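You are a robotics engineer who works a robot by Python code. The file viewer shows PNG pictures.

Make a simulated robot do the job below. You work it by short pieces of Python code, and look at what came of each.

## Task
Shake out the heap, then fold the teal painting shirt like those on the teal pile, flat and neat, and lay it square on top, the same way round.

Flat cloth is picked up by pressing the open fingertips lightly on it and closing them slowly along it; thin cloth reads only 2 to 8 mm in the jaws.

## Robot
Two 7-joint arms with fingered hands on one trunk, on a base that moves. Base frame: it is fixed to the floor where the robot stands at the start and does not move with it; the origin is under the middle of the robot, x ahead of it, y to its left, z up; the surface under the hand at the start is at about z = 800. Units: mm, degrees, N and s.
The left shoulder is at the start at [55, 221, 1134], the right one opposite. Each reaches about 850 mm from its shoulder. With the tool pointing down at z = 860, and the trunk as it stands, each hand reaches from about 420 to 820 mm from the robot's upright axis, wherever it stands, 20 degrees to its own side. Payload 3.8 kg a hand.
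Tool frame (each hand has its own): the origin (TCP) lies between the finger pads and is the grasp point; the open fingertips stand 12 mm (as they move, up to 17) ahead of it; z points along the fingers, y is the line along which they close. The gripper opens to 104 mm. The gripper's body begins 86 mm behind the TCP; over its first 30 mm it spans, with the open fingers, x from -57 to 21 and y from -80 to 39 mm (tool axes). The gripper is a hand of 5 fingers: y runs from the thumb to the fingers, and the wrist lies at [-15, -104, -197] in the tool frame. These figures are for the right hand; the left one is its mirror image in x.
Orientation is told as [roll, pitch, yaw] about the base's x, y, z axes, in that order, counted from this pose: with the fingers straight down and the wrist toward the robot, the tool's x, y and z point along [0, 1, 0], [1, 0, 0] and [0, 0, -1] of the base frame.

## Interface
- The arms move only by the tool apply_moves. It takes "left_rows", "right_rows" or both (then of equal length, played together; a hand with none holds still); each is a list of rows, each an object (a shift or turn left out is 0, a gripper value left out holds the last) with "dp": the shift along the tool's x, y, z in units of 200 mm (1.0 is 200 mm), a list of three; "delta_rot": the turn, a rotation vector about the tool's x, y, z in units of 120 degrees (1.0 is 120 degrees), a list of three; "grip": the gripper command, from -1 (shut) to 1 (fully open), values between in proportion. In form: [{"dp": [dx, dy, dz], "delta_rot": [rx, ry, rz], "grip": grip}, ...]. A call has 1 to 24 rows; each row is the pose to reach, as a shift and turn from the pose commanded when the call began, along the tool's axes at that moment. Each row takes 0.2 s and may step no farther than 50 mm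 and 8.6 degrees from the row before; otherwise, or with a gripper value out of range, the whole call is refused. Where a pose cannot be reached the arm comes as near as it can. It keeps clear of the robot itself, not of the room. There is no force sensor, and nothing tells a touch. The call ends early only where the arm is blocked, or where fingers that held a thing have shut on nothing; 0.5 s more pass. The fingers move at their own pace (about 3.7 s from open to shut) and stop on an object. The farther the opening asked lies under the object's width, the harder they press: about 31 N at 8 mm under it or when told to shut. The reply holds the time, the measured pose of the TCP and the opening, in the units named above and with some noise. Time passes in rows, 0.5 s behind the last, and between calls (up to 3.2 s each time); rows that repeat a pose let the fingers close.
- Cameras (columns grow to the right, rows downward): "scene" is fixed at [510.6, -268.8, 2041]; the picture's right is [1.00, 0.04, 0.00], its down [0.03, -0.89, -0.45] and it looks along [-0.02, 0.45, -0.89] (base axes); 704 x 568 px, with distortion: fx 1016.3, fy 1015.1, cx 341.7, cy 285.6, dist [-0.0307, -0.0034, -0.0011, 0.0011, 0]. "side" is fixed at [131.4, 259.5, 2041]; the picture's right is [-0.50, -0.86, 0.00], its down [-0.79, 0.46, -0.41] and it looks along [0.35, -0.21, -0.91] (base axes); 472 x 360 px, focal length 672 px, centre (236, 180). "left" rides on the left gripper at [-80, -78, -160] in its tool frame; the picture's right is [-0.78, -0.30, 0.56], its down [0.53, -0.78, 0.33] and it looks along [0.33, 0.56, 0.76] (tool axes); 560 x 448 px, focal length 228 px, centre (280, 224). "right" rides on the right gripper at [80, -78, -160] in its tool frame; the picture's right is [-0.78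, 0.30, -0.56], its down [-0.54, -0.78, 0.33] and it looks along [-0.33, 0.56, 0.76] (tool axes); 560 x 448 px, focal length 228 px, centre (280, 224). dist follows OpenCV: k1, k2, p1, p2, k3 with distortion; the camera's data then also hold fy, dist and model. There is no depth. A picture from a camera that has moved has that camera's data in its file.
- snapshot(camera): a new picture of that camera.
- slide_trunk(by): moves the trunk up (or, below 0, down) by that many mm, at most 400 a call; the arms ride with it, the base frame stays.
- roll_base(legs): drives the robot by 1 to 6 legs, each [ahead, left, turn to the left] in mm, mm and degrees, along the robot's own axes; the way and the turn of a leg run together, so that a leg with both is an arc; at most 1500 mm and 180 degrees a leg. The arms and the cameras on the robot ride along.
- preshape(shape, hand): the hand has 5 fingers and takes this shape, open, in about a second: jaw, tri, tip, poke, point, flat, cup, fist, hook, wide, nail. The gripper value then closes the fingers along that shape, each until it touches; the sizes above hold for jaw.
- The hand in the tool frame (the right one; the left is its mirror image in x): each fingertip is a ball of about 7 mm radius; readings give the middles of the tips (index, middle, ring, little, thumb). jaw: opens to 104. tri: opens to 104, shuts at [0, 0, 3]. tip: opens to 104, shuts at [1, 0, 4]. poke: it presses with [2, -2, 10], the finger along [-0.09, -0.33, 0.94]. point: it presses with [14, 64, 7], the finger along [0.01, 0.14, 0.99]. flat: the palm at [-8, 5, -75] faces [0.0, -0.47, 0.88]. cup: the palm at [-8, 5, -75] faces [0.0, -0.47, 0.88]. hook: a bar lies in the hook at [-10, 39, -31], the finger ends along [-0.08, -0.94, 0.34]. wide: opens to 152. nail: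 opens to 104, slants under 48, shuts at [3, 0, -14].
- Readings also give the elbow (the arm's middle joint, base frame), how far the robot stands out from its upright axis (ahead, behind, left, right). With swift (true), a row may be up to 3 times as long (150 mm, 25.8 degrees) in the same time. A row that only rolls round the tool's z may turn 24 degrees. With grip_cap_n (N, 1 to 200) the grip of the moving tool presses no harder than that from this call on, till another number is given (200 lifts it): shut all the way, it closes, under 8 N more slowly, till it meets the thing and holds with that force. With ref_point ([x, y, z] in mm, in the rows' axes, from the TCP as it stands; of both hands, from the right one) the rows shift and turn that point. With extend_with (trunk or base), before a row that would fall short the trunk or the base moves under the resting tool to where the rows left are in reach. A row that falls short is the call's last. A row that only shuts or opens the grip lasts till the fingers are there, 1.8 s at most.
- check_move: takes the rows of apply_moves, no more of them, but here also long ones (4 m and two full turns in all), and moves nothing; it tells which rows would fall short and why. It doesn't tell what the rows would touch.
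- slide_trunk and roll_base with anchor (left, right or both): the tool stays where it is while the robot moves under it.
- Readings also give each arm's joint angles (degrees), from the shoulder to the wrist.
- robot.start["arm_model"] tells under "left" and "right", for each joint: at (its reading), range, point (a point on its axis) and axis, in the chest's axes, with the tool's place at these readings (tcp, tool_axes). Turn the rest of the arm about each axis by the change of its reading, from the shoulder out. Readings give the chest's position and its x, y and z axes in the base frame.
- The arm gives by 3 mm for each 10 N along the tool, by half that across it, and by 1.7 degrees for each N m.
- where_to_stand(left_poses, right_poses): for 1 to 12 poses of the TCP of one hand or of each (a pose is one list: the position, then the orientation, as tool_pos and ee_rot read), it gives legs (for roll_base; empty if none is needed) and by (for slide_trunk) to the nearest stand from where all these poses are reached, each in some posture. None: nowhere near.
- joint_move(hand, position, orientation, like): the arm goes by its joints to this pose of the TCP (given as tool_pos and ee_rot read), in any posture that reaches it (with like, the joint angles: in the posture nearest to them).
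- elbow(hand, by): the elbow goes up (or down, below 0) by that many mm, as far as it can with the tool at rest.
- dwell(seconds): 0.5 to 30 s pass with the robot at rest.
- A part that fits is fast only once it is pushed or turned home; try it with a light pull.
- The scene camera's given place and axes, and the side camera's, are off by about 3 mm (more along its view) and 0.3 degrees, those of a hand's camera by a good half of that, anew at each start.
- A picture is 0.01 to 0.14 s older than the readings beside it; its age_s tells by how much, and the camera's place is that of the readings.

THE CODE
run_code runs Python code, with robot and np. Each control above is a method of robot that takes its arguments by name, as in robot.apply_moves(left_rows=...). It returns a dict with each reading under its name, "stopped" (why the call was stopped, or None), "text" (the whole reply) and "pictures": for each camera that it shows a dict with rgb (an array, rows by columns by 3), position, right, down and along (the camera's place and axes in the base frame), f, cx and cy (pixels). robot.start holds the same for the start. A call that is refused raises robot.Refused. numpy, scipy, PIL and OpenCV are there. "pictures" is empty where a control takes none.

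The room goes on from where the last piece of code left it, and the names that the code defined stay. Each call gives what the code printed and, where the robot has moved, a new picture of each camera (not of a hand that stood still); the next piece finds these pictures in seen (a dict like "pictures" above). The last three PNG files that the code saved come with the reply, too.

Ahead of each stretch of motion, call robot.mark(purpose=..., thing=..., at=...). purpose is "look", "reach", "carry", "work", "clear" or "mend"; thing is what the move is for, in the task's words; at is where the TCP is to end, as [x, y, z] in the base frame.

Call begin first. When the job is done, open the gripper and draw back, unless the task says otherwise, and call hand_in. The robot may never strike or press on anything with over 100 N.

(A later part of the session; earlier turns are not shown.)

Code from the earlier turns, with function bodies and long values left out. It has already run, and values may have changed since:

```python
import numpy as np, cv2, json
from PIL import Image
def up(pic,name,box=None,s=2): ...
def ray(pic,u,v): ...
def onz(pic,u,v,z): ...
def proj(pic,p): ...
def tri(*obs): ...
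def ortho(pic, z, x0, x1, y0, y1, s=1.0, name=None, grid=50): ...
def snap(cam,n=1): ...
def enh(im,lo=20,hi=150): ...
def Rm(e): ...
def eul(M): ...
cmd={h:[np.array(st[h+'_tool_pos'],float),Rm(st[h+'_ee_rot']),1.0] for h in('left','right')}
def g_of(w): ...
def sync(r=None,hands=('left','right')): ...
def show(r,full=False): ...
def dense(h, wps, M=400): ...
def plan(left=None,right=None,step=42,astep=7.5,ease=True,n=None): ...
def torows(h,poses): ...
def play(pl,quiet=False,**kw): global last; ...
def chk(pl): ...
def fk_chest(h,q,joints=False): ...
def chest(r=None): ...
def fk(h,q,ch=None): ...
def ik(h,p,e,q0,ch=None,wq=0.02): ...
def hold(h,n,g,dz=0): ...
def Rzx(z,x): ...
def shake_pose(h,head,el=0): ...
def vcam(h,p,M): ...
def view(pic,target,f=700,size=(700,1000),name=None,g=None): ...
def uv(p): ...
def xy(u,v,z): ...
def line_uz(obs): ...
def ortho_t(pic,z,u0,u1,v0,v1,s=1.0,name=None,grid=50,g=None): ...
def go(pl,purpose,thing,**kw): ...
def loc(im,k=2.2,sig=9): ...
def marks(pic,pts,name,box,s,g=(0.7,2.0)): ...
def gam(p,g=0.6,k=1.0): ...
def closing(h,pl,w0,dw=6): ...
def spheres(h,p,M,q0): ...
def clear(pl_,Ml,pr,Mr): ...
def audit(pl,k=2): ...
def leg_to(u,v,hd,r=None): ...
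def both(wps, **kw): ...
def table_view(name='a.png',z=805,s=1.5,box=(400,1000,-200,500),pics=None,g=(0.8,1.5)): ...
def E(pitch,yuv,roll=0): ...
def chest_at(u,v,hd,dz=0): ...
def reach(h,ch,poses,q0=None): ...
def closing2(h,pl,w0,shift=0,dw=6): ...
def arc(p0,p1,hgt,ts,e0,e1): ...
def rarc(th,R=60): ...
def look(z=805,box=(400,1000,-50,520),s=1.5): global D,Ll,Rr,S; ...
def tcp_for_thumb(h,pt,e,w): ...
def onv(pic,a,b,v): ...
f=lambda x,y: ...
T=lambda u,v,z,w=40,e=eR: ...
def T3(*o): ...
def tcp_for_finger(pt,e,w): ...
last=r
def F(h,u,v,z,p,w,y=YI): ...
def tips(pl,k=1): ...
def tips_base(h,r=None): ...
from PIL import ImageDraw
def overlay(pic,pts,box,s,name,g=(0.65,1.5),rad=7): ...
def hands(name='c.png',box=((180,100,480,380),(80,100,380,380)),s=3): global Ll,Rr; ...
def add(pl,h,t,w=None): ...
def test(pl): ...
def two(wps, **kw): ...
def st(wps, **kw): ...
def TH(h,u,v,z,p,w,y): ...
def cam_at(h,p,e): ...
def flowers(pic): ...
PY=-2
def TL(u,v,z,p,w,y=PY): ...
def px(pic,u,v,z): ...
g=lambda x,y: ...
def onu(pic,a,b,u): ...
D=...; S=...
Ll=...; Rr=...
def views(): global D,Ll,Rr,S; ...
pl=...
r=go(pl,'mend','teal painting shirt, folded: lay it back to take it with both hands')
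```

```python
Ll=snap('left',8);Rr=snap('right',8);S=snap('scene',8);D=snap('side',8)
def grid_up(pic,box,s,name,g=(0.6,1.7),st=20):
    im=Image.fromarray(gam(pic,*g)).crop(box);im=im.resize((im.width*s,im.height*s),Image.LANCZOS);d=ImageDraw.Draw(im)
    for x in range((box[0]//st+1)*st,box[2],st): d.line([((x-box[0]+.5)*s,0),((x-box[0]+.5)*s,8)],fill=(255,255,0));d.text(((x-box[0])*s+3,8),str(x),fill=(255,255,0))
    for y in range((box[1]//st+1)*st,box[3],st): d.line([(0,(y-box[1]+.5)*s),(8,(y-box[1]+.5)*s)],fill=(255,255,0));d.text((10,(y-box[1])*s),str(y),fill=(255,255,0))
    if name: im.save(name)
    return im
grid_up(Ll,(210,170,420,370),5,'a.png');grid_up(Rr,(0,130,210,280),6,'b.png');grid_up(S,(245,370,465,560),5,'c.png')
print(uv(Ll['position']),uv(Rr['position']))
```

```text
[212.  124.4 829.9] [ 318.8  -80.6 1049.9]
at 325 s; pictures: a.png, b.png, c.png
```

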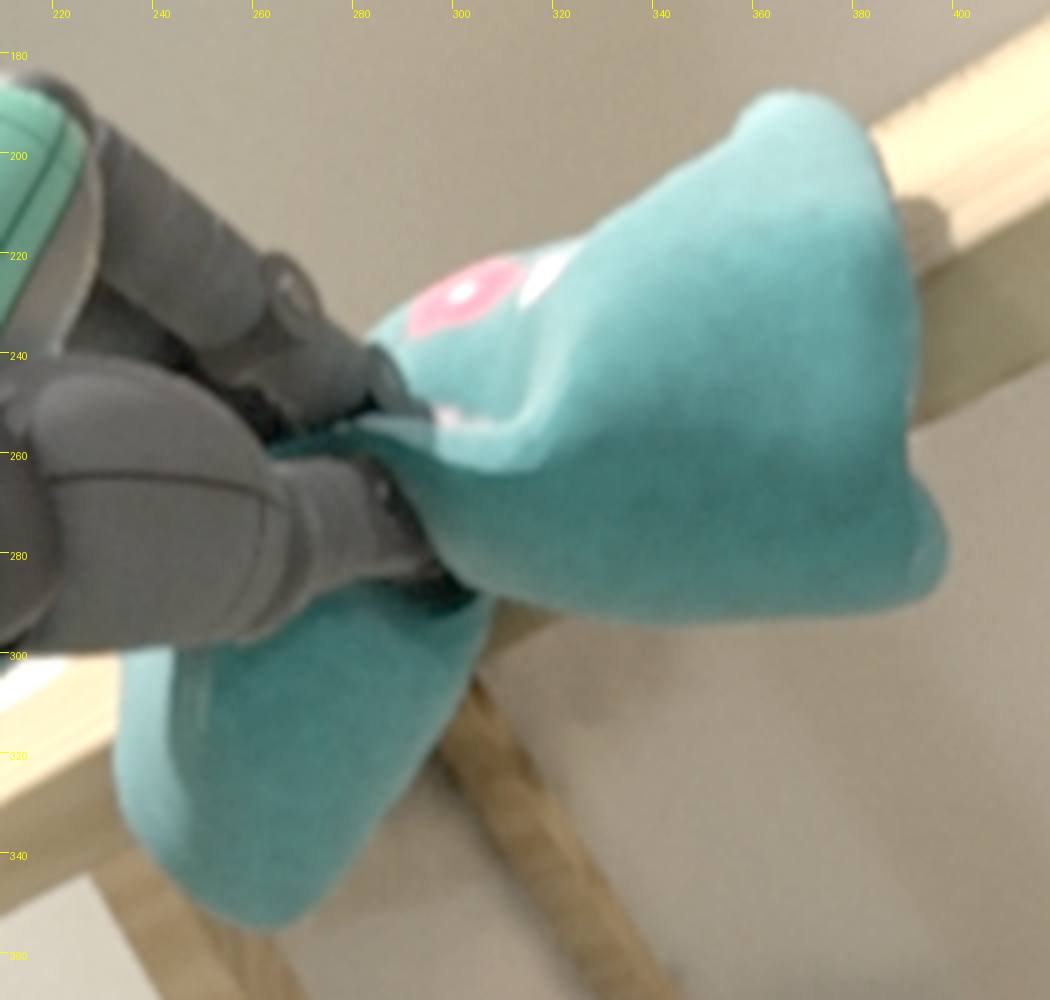

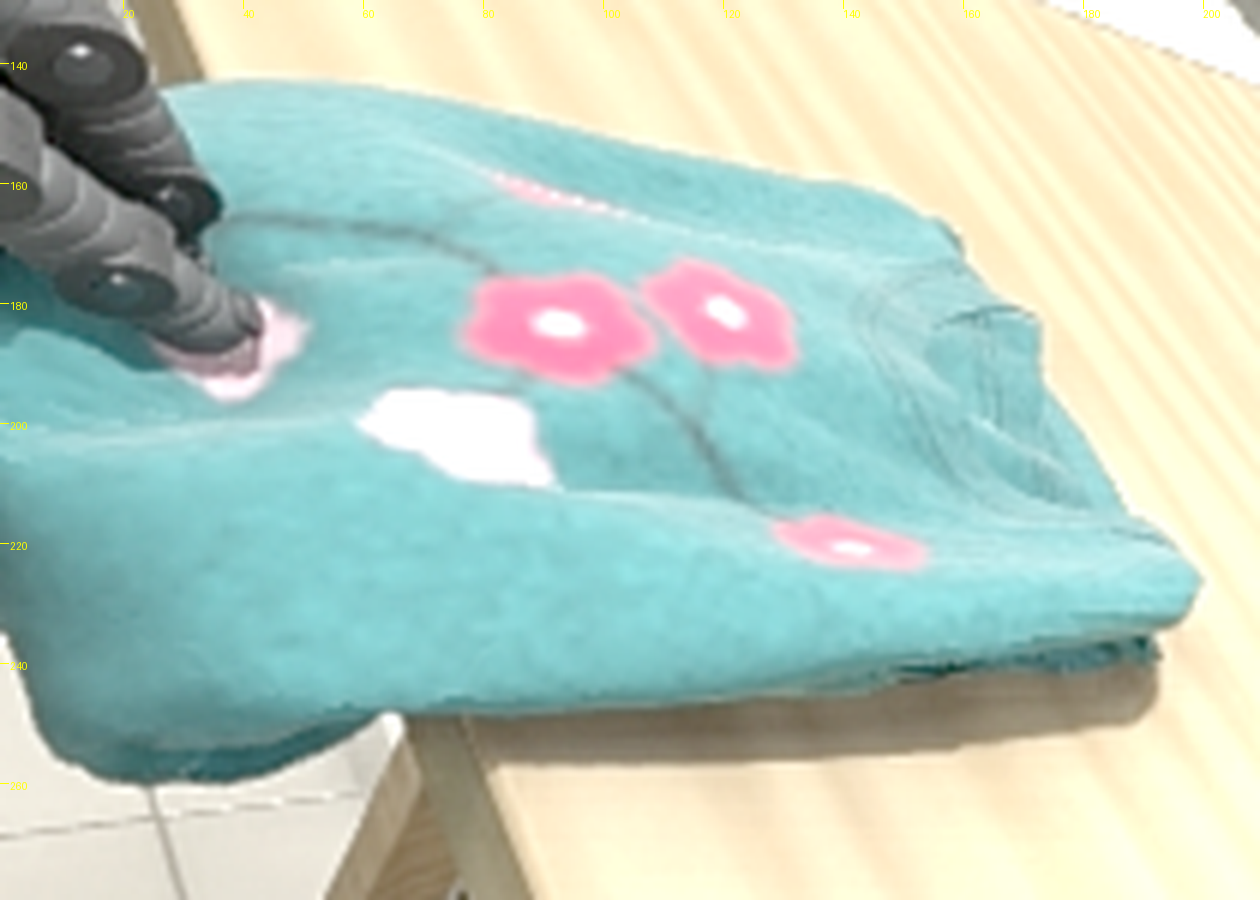

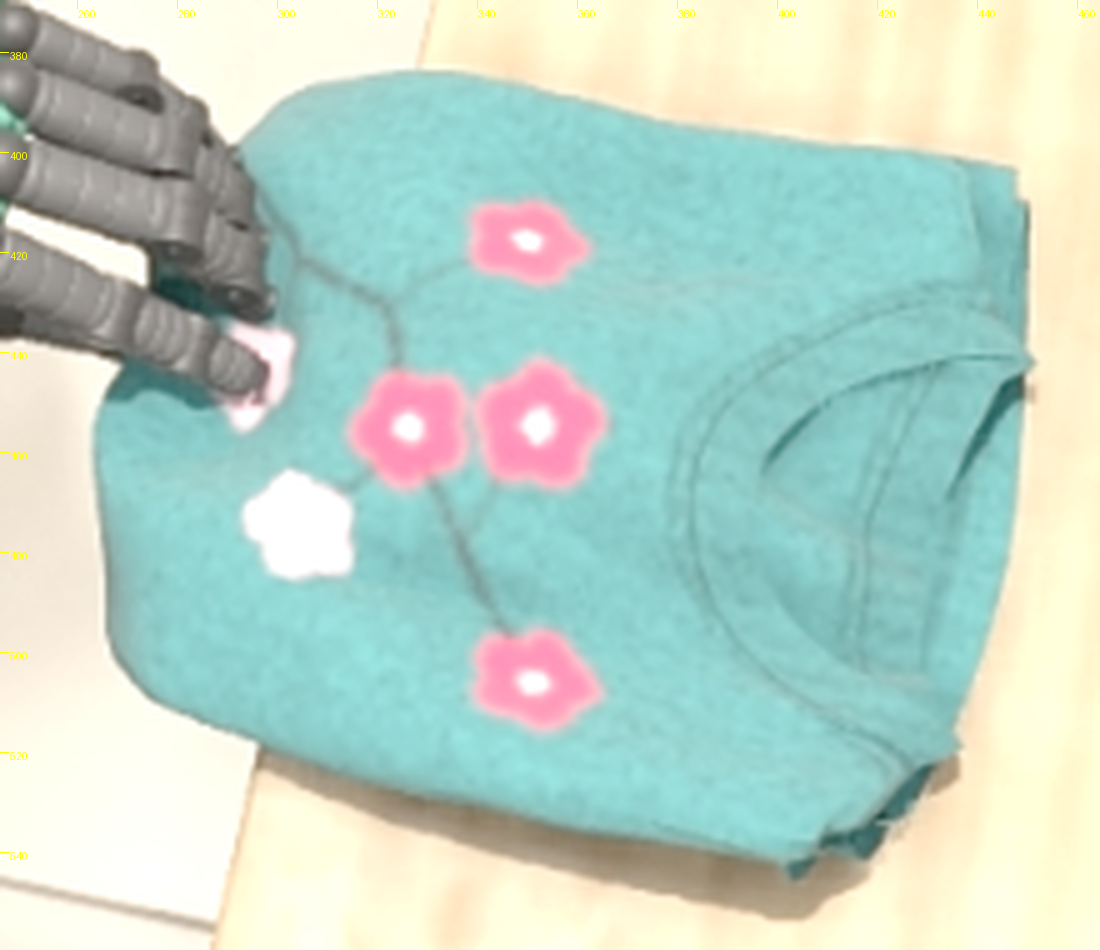

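```python
print('R tip',T3((Ll,397,283),(Rr,28,259)))
for nm,a,b,u in[('R top',368,188,440),('R side',392,235,410),('R notch',391,258,400),('R tip',397,283,385),('apex mid',335,293,375),('near thumb',305,288,385),('L tip',262,355,385),('L side',232,320,400),('L in',308,295,395)]:
    print(nm,onu(Ll,a,b,u))
print('flowers',T3((Ll,302,228),(Rr,92.5,183)),T3((S,326,455),(Rr,92.5,183)),T3((S,351,506),(Rr,141,220.5)),T3((S,304,474),(Rr,76,201)))
# robot link
x,y,hd=last['robot x, y, heading'];c,s_=np.cos(np.radians(hd)),np.sin(np.radians(hd))
def rf(p): d=np.array(p[:2])-[x,y];return np.round([d[0]*c+d[1]*s_,-d[0]*s_+d[1]*c,p[2]])
grid_up(S,(0,250,240,568),3,'a.png',(0.5,1.5))
for z in(500,600,700,800): print(z,[rf(onz(S,a,b,z)) for a,b in[(95,308),(30,470),(128,385),(78,512),(205,420)]])
```

```text
R tip (array([393.9, 129.6, 763.3]), [0.7, 0.7])
R top [440.  105.1 835. ]
R side [410.  113.  792.7]
R notch [400.  123.6 780. ]
R tip [385.  129.8 767. ]
apex mid [375.  168.8 783.4]
near thumb [385.  190.  794.6]
L tip [385.  256.7 762.7]
L side [400.  277.4 798.6]
L in [395.  194.9 786.4]
flowers (array([444. , 178.7, 836.8]), [1.0, 1.0]) (array([450.9, 190.9, 825.2]), [0.4, 0.4]) (array([494.1, 137.5, 813.2]), [0.2, 0.2]) (array([429.2, 163.3, 818.8]), [0.2, 0.2])
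500 [array([ 49., 214., 500.]), array([ 67., -75., 500.]), array([157., 104., 500.]), array([ 167., -112.,  500.]), array([298.,  87., 500.])]
600 [array([ 89., 177., 600.]), array([107., -94., 600.]), array([190.,  74., 600.]), array([ 199., -128.,  600.]), array([322.,  58., 600.])]
700 [array([129., 140., 700.]), array([ 146., -112.,  700.]), array([224.,  44., 700.]), array([ 232., -144.,  700.]), array([346.,  30., 700.])]
800 [array([170., 103., 800.]), array([ 185., -130.,  800.]), array([257.,  14., 800.]), array([ 265., -160.,  800.]), array([370.,   1., 800.])]
at 325 s; pictures: a.png
```

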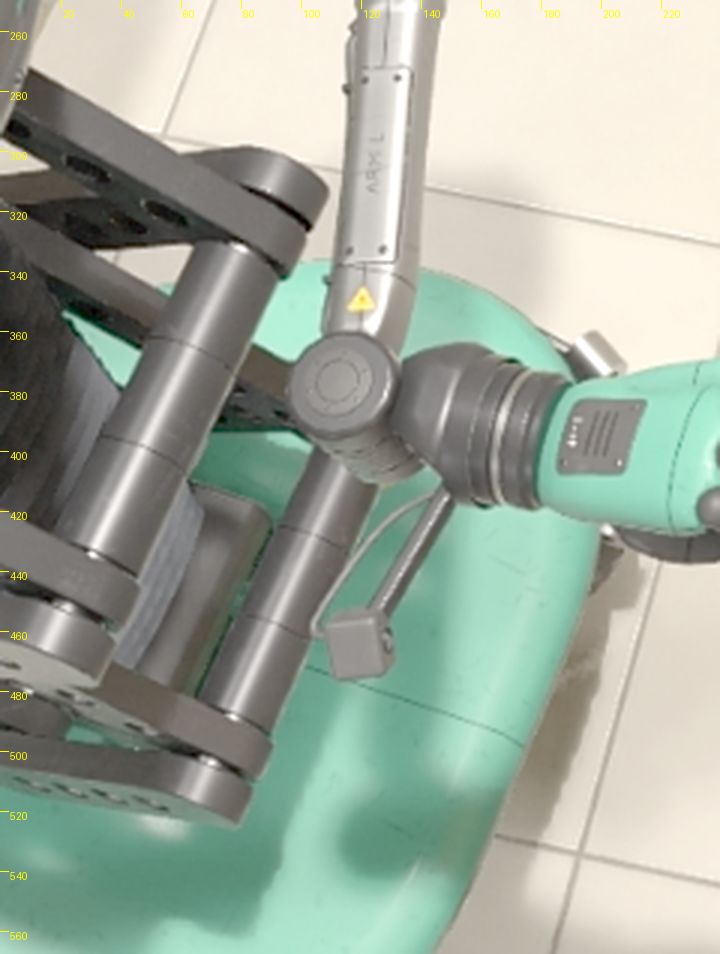

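```python
def TR(u,v,z,p,w,y=40):
    e=E(p,y);return (tcp_for_thumb('right',xy(u,v,z),e,w),e,w)
pl=plan(right=[(xy(405,-20,915),E(-45,42),90),(xy(345,45,845),E(-65,41),90),TR(350,100,752,-77,90),TR(368,121,748,-78,90)])
tips(pl,2);print(test(pl))
pl2={'left':hold('left',len(pl['right']),-1.),'right':pl['right']};audit(pl2,3)
for t in [TR(410,157,749,-78,90),TR(394,127,797,-70,3)]:
    print(uv(t[0]),clear(cmd['left'][0],cmd['left'][1],t[0],Rm(t[1])), test(plan(right=[(xy(345,45,845),E(-65,41),90),TR(368,121,748,-78,90),t])))
```

```text
right
  tcp [463.8 -39.5 944.2] fing [497.7  -9.  969.4] thumb [432.  -68.1 912.7] w 90
  tcp [400.2 -17.  911.3] fing [428.9   8.8 946.4] thumb [374.6 -40.1 870.9] w 90
  tcp [354.6  23.2 865.1] fing [376.9  42.8 907.9] thumb [336.3   7.  818. ] w 90
  tcp [347.9  80.2 817.5] fing [362.8  92.9 865.8] thumb [337.6  71.4 766.2] w 90
  tcp [374.2 126.2 800.5] fing [385.2 135.5 850.6] thumb [368. 121. 748.] w 90
  tcp [374.2 126.2 800.5] fing [385.2 135.5 850.6] thumb [368. 121. 748.] w 90
every row is in reach
[392.  197.3 815. ] [463.8 -39.5 944.2] sep 279 (233, (1, 0), 0.0, 0.0)
[392.  197.3 815. ] [375.1   1.3 889.1] sep 210 (144, (6, 6), 0.0, 0.1)
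[392.  197.3 815. ] [347.9  80.2 817.5] sep 125 (55, (6, 6), 0.0, 0.1)
[392.  197.3 815. ] [374.2 126.2 800.5] sep 75 (28, (6, 6), 0.0, 0.1)
[416.2 162.2 801.5] (13, (6, 6), 0.0, 0.2) every row is in reach
[394.3 127.3 807. ] (4, (6, 6), 0.0, 0.2) every row is in reach
at 325 s; pictures: scene, side
```

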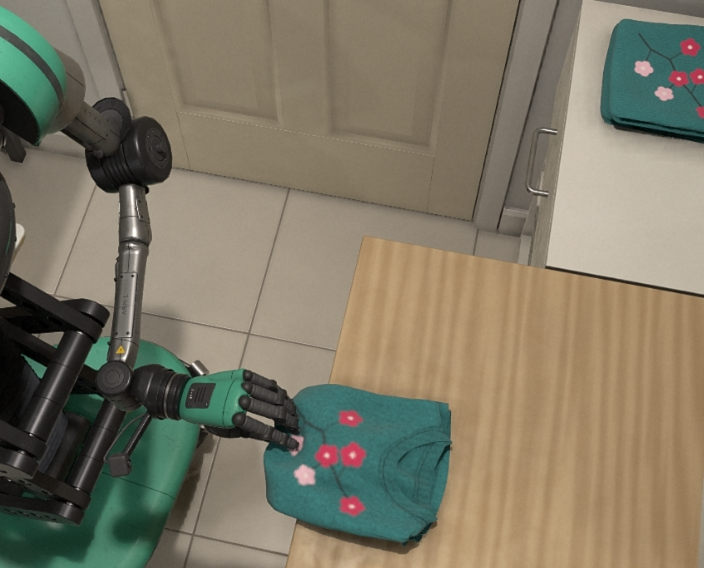

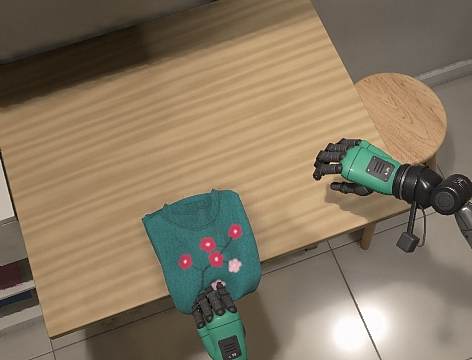

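```python
YR=43
pl=plan(right=[(xy(405,-20,915),E(-45,YR),90),(xy(345,45,845),E(-65,YR),90),TR(350,96,752,-77,90,YR),TR(369,118,748,-78,90,YR)],n=12)
r=go(pl,'reach','teal painting shirt, folded: right corner of the fold')
if r:
    views()
    pts=tips_base('right')
    overlay(Ll,pts,(210,120,500,400),4,'a.png');overlay(Rr,pts,(100,100,400,380),4,'c.png')
```

```text
["right joints allow a turn about the tool's z of: [120.0, -100.0]"]
t 327.8 stopped None
  left [420.2, 125.7, 816.0] [0.2, -59.9, -12.4] w 0.0 err [-0.3  0.2  1. ] q [25.1, 21.9, -73.0, 103.4, -75.8, -76.2, 94.3] elb [183.0, 514.0, 867.1]
  right [391.0, 57.3, 800.6] [-0.5, -78.2, 33.3] w 91.4 err [0.2 1.4 0.1] q [-2.5, 5.2, -0.4, 87.9, 134.3, -61.3, -123.6] elb [-81.1, 16.0, 844.1]
at 328 s; pictures: scene, right, side, b.png, a.png, c.png
```

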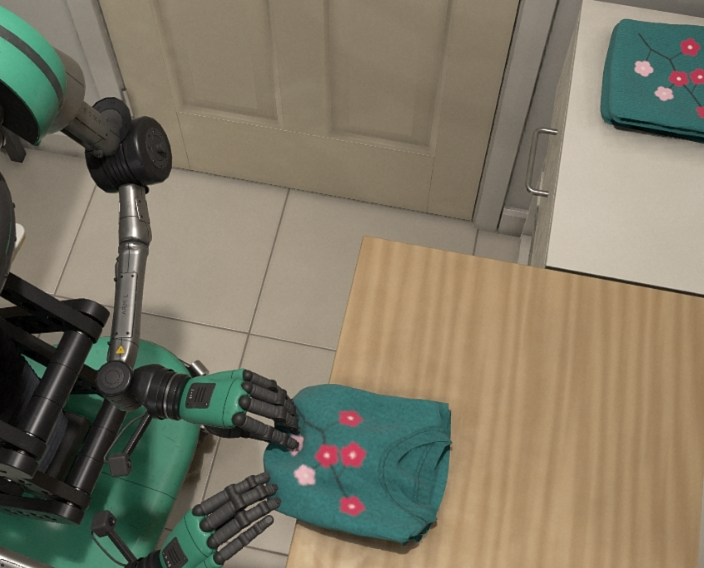

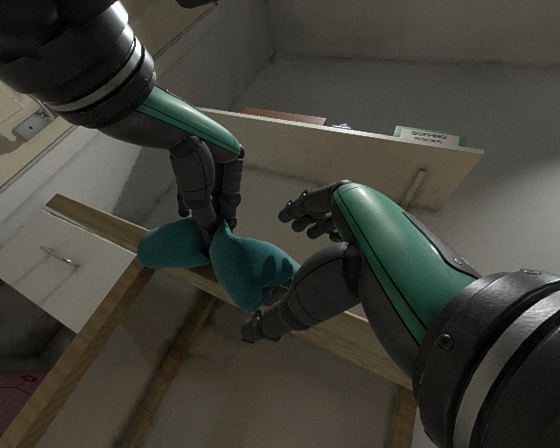

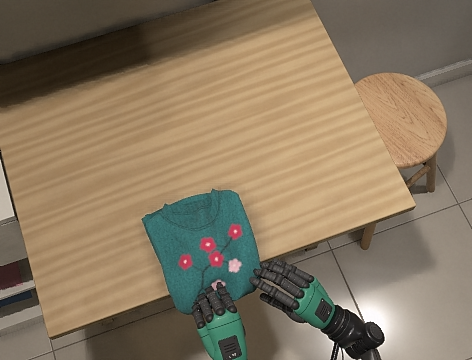

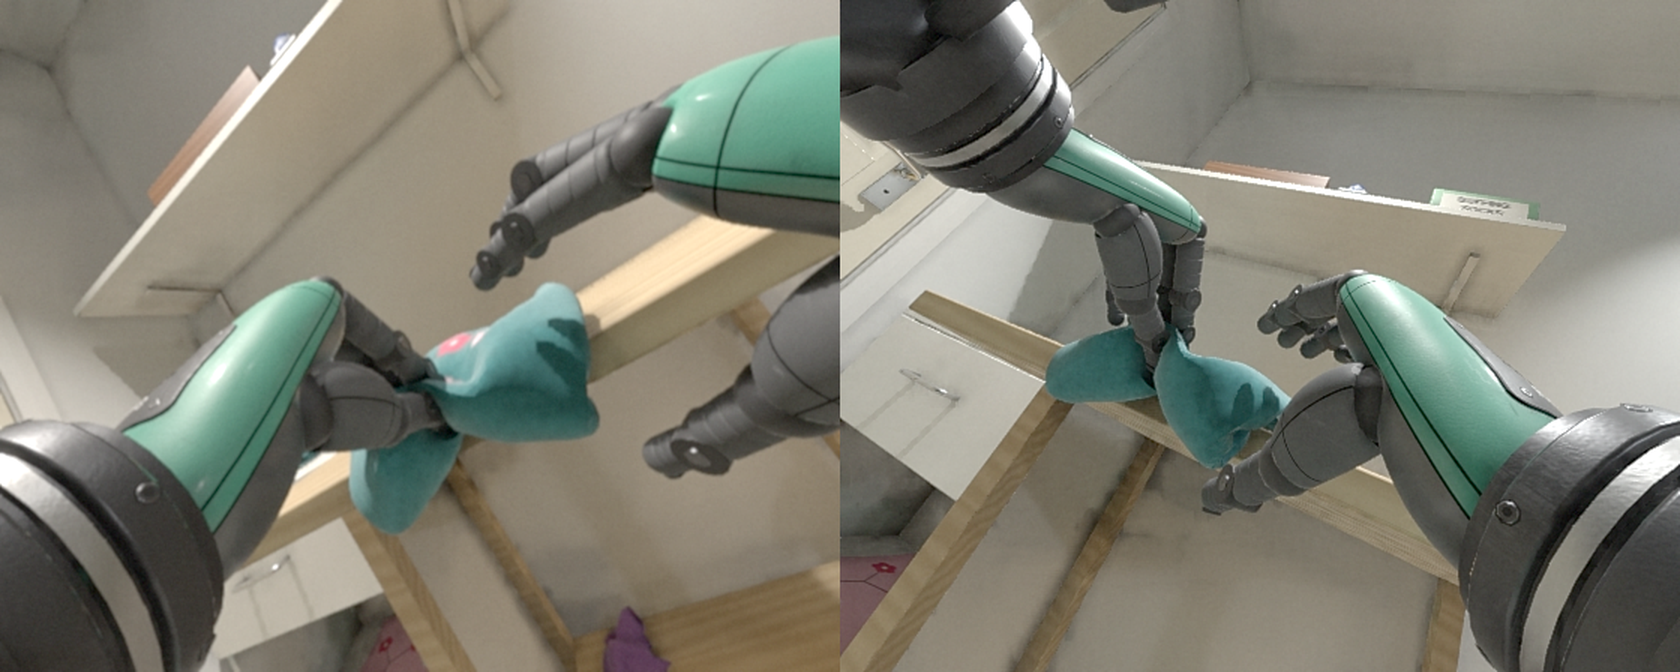

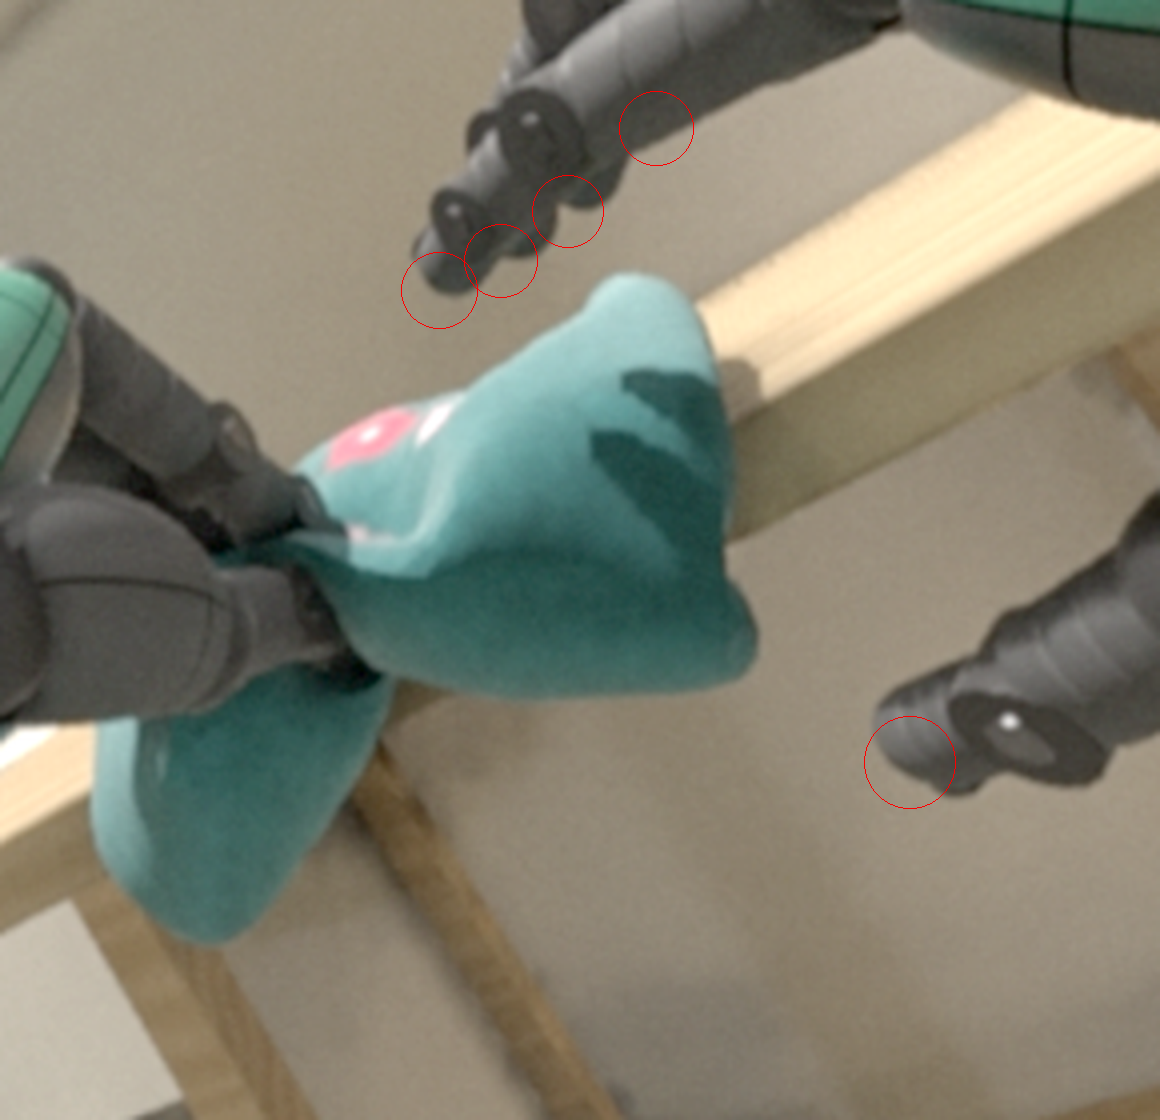

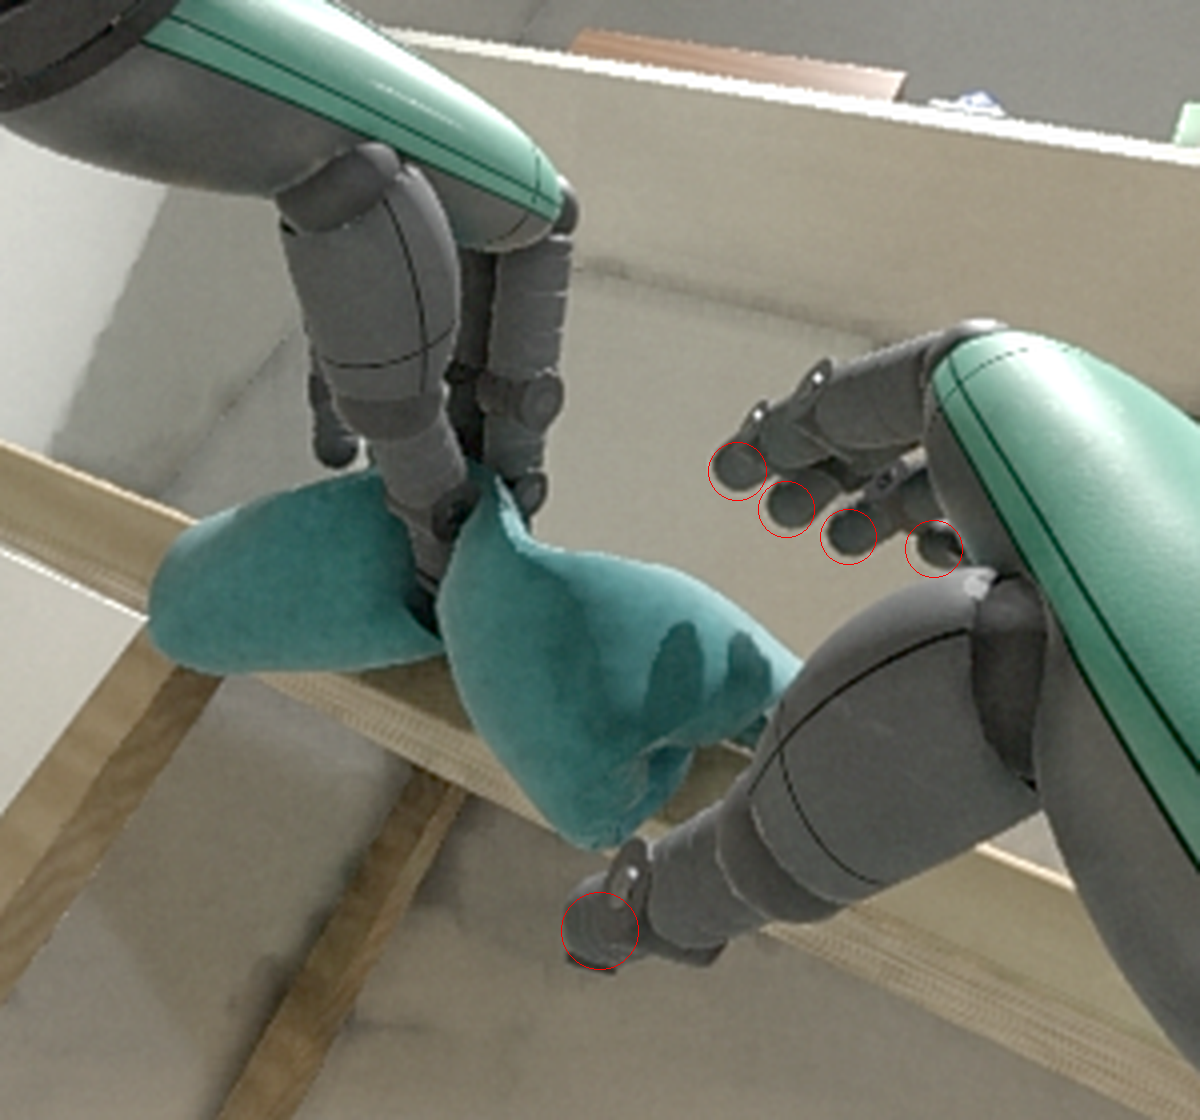

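```python
print(T3((Ll,394,287),(Rr,248.5,311.5)),onu(Rr,248.5,311.5,390),onu(Rr,226,293,380),onu(Rr,210,255,378))
pl=plan(right=[TR(388,137,746,-78,90,YR),TR(407,155,746,-78,90,YR)],n=3)
seq=[(407,153,754,-78,84),(404,149,763,-77,78),(400,143,772,-76,72),(396,137,781,-75,66),(393,132,789,-74,60),(392,129,794,-73,54),(392,127,797,-72,48)]
for u,v,z,p,w in seq: add(pl,'right',TR(u,v,z,p,w,YR))
r=go(pl,'reach','teal painting shirt, folded: right corner of the fold')
if r:
    views()
    pts=tips_base('right')
    overlay(Ll,pts,(210,120,500,400),4,'a.png');overlay(Rr,pts,(100,100,400,380),4,'c.png')
```

```text
(array([395.1, 134.4, 760.9]), [1.1, 1.1]) [390.  133.4 760.2] [380.  155.3 765.5] [378.  187.1 789.4]
["right joints allow a turn about the tool's z of: [110.0, -310.0]"]
t 330.3 stopped None
  left [420.2, 125.8, 815.9] [0.2, -59.9, -12.4] w 0.0 err [-0.3  0.3  0.9] q [25.1, 21.8, -73.0, 103.3, -75.8, -76.2, 94.4] elb [183.0, 513.0, 868.0]
  right [414.1, 60.5, 828.7] [0.6, -72.0, 32.4] w 51.1 err [-0.   0.4  0.3] q [-1.2, 10.8, -5.1, 96.1, 130.5, -48.4, -115.0] elb [-80.9, -9.7, 846.9]
at 331 s; pictures: scene, right, side, b.png, a.png, c.png
```

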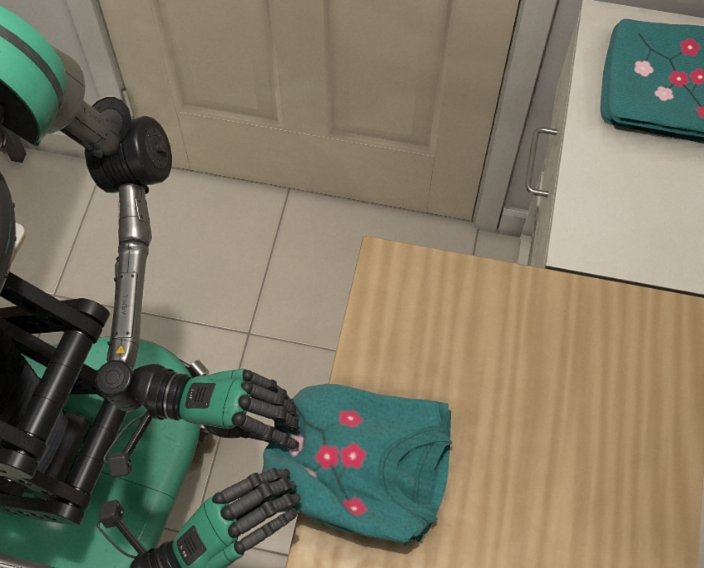

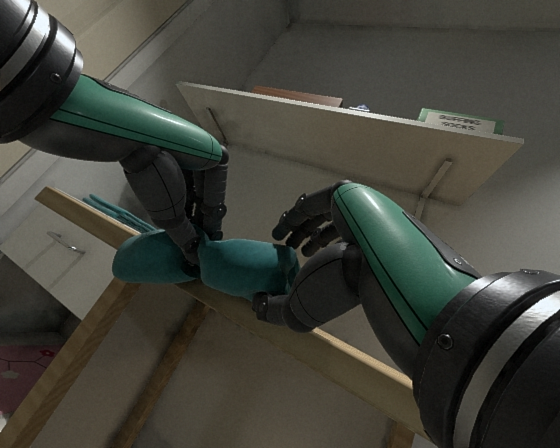

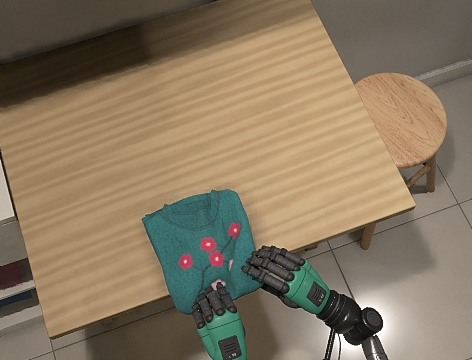

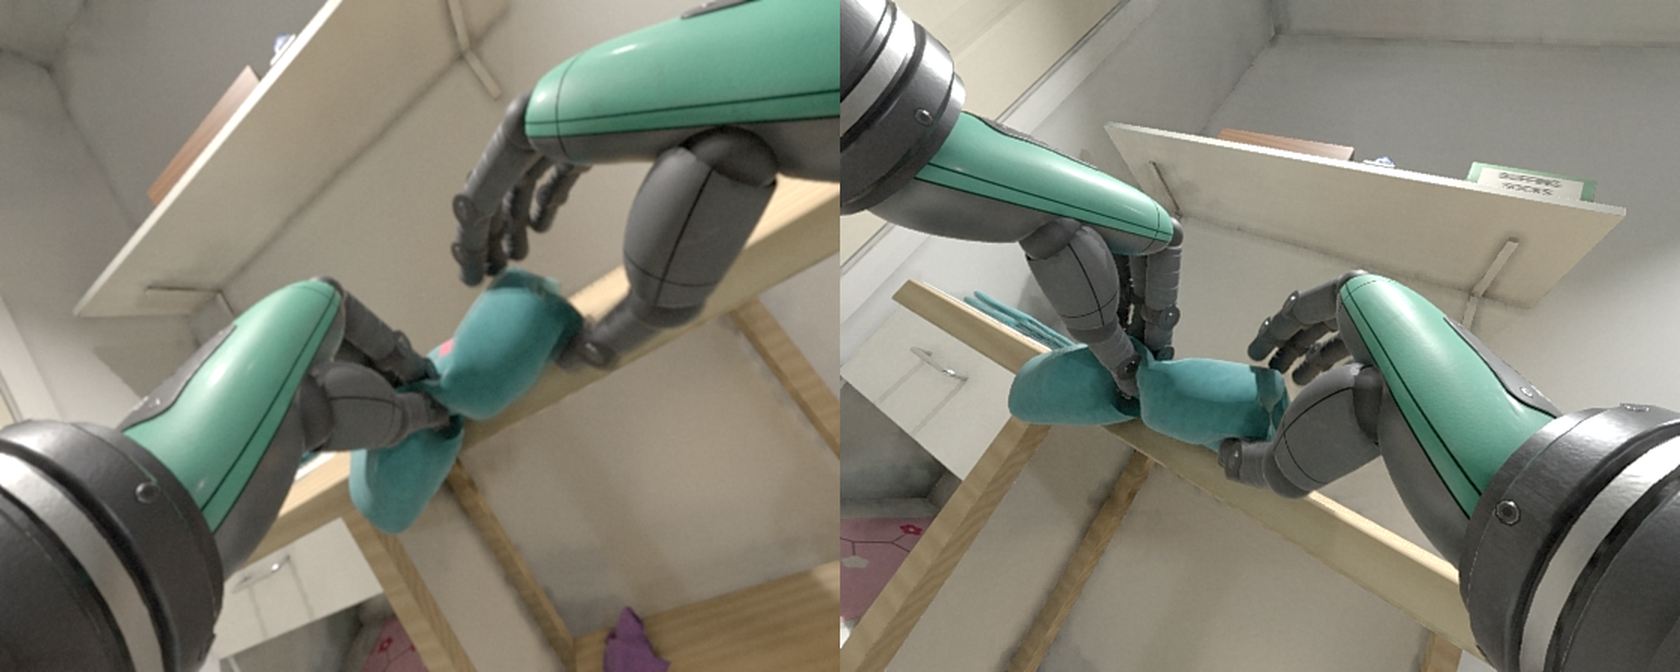

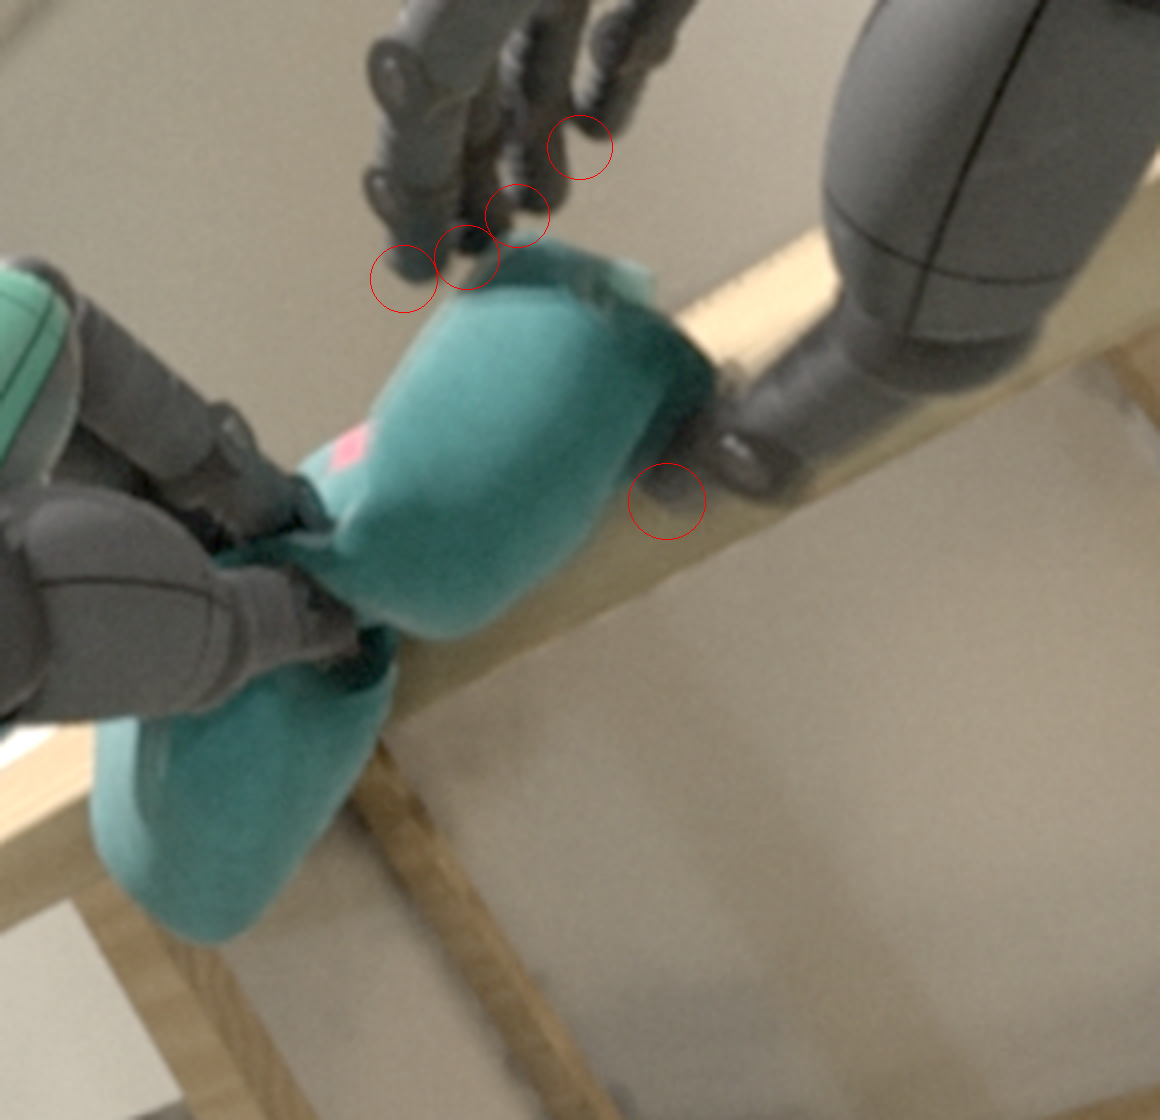

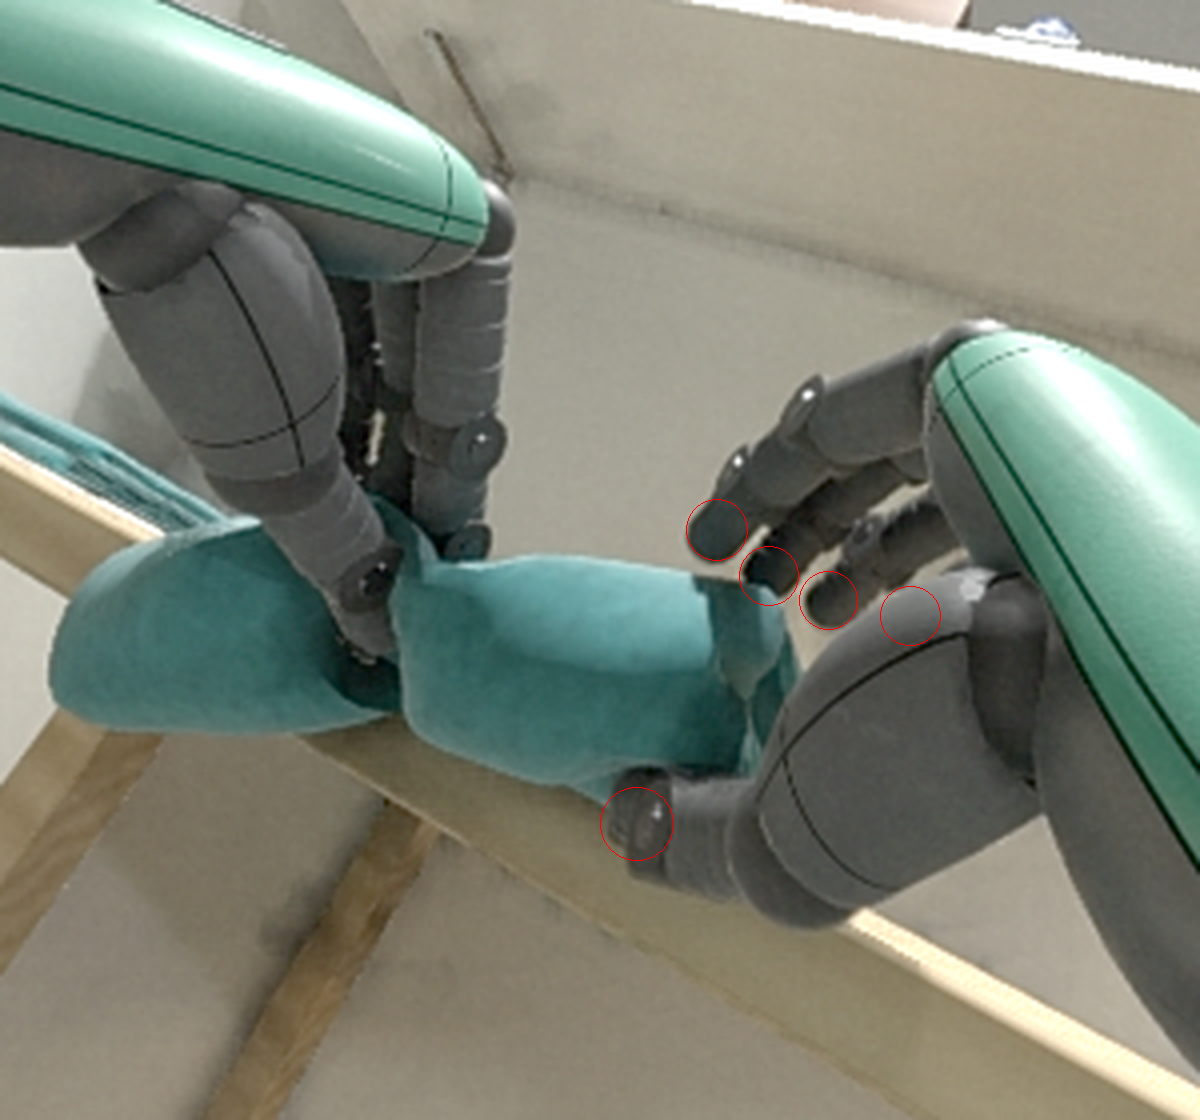

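```python
pl={'right':[]}
for w in [42,36,30,24,18,12,6,0,0]:
    k=np.clip((48-w)/46,0,1)
    add(pl,'right',TR(392+k,127+k,797+2*k,-72+4*k,max(w,3),YR+2*k),w)
print(clear(cmd['left'][0],cmd['left'][1],pl['right'][-1][0],pl['right'][-1][1]))
r=go(pl,'reach','teal painting shirt, folded: right corner of the fold')
if r:
    views()
    pts=tips_base('right');print([uv(p) for p in pts])
    overlay(Ll,[],(210,120,500,400),4,'a.png');overlay(Rr,[],(60,120,360,380),4,'c.png')
```

```text
(13, (6, 6), 0.0, 0.0)
["right joints allow a turn about the tool's z of: [100.0, -310.0]"]
t 333.4 stopped None
  left [420.2, 125.8, 815.9] [0.2, -59.9, -12.4] w 0.0 err [-0.3  0.3  0.9] q [25.1, 21.9, -73.0, 103.4, -75.8, -76.2, 94.3] elb [182.9, 513.9, 867.0]
  right [409.6, 58.5, 808.9] [-0.3, -68.1, 35.2] w 0.0 err [-0.4  1.  -0. ] q [-0.6, 14.6, -7.0, 95.0, 130.4, -47.6, -113.8] elb [-83.0, -29.0, 851.0]
[array([393.3, 138.6, 812.4]), array([405.9, 126.7, 812.4]), array([413.3, 109.6, 809.9]), array([414.8,  92.5, 814.6]), array([391.7, 128.2, 790.9])]
at 335 s; pictures: scene, right, side, b.png, a.png, c.png
```

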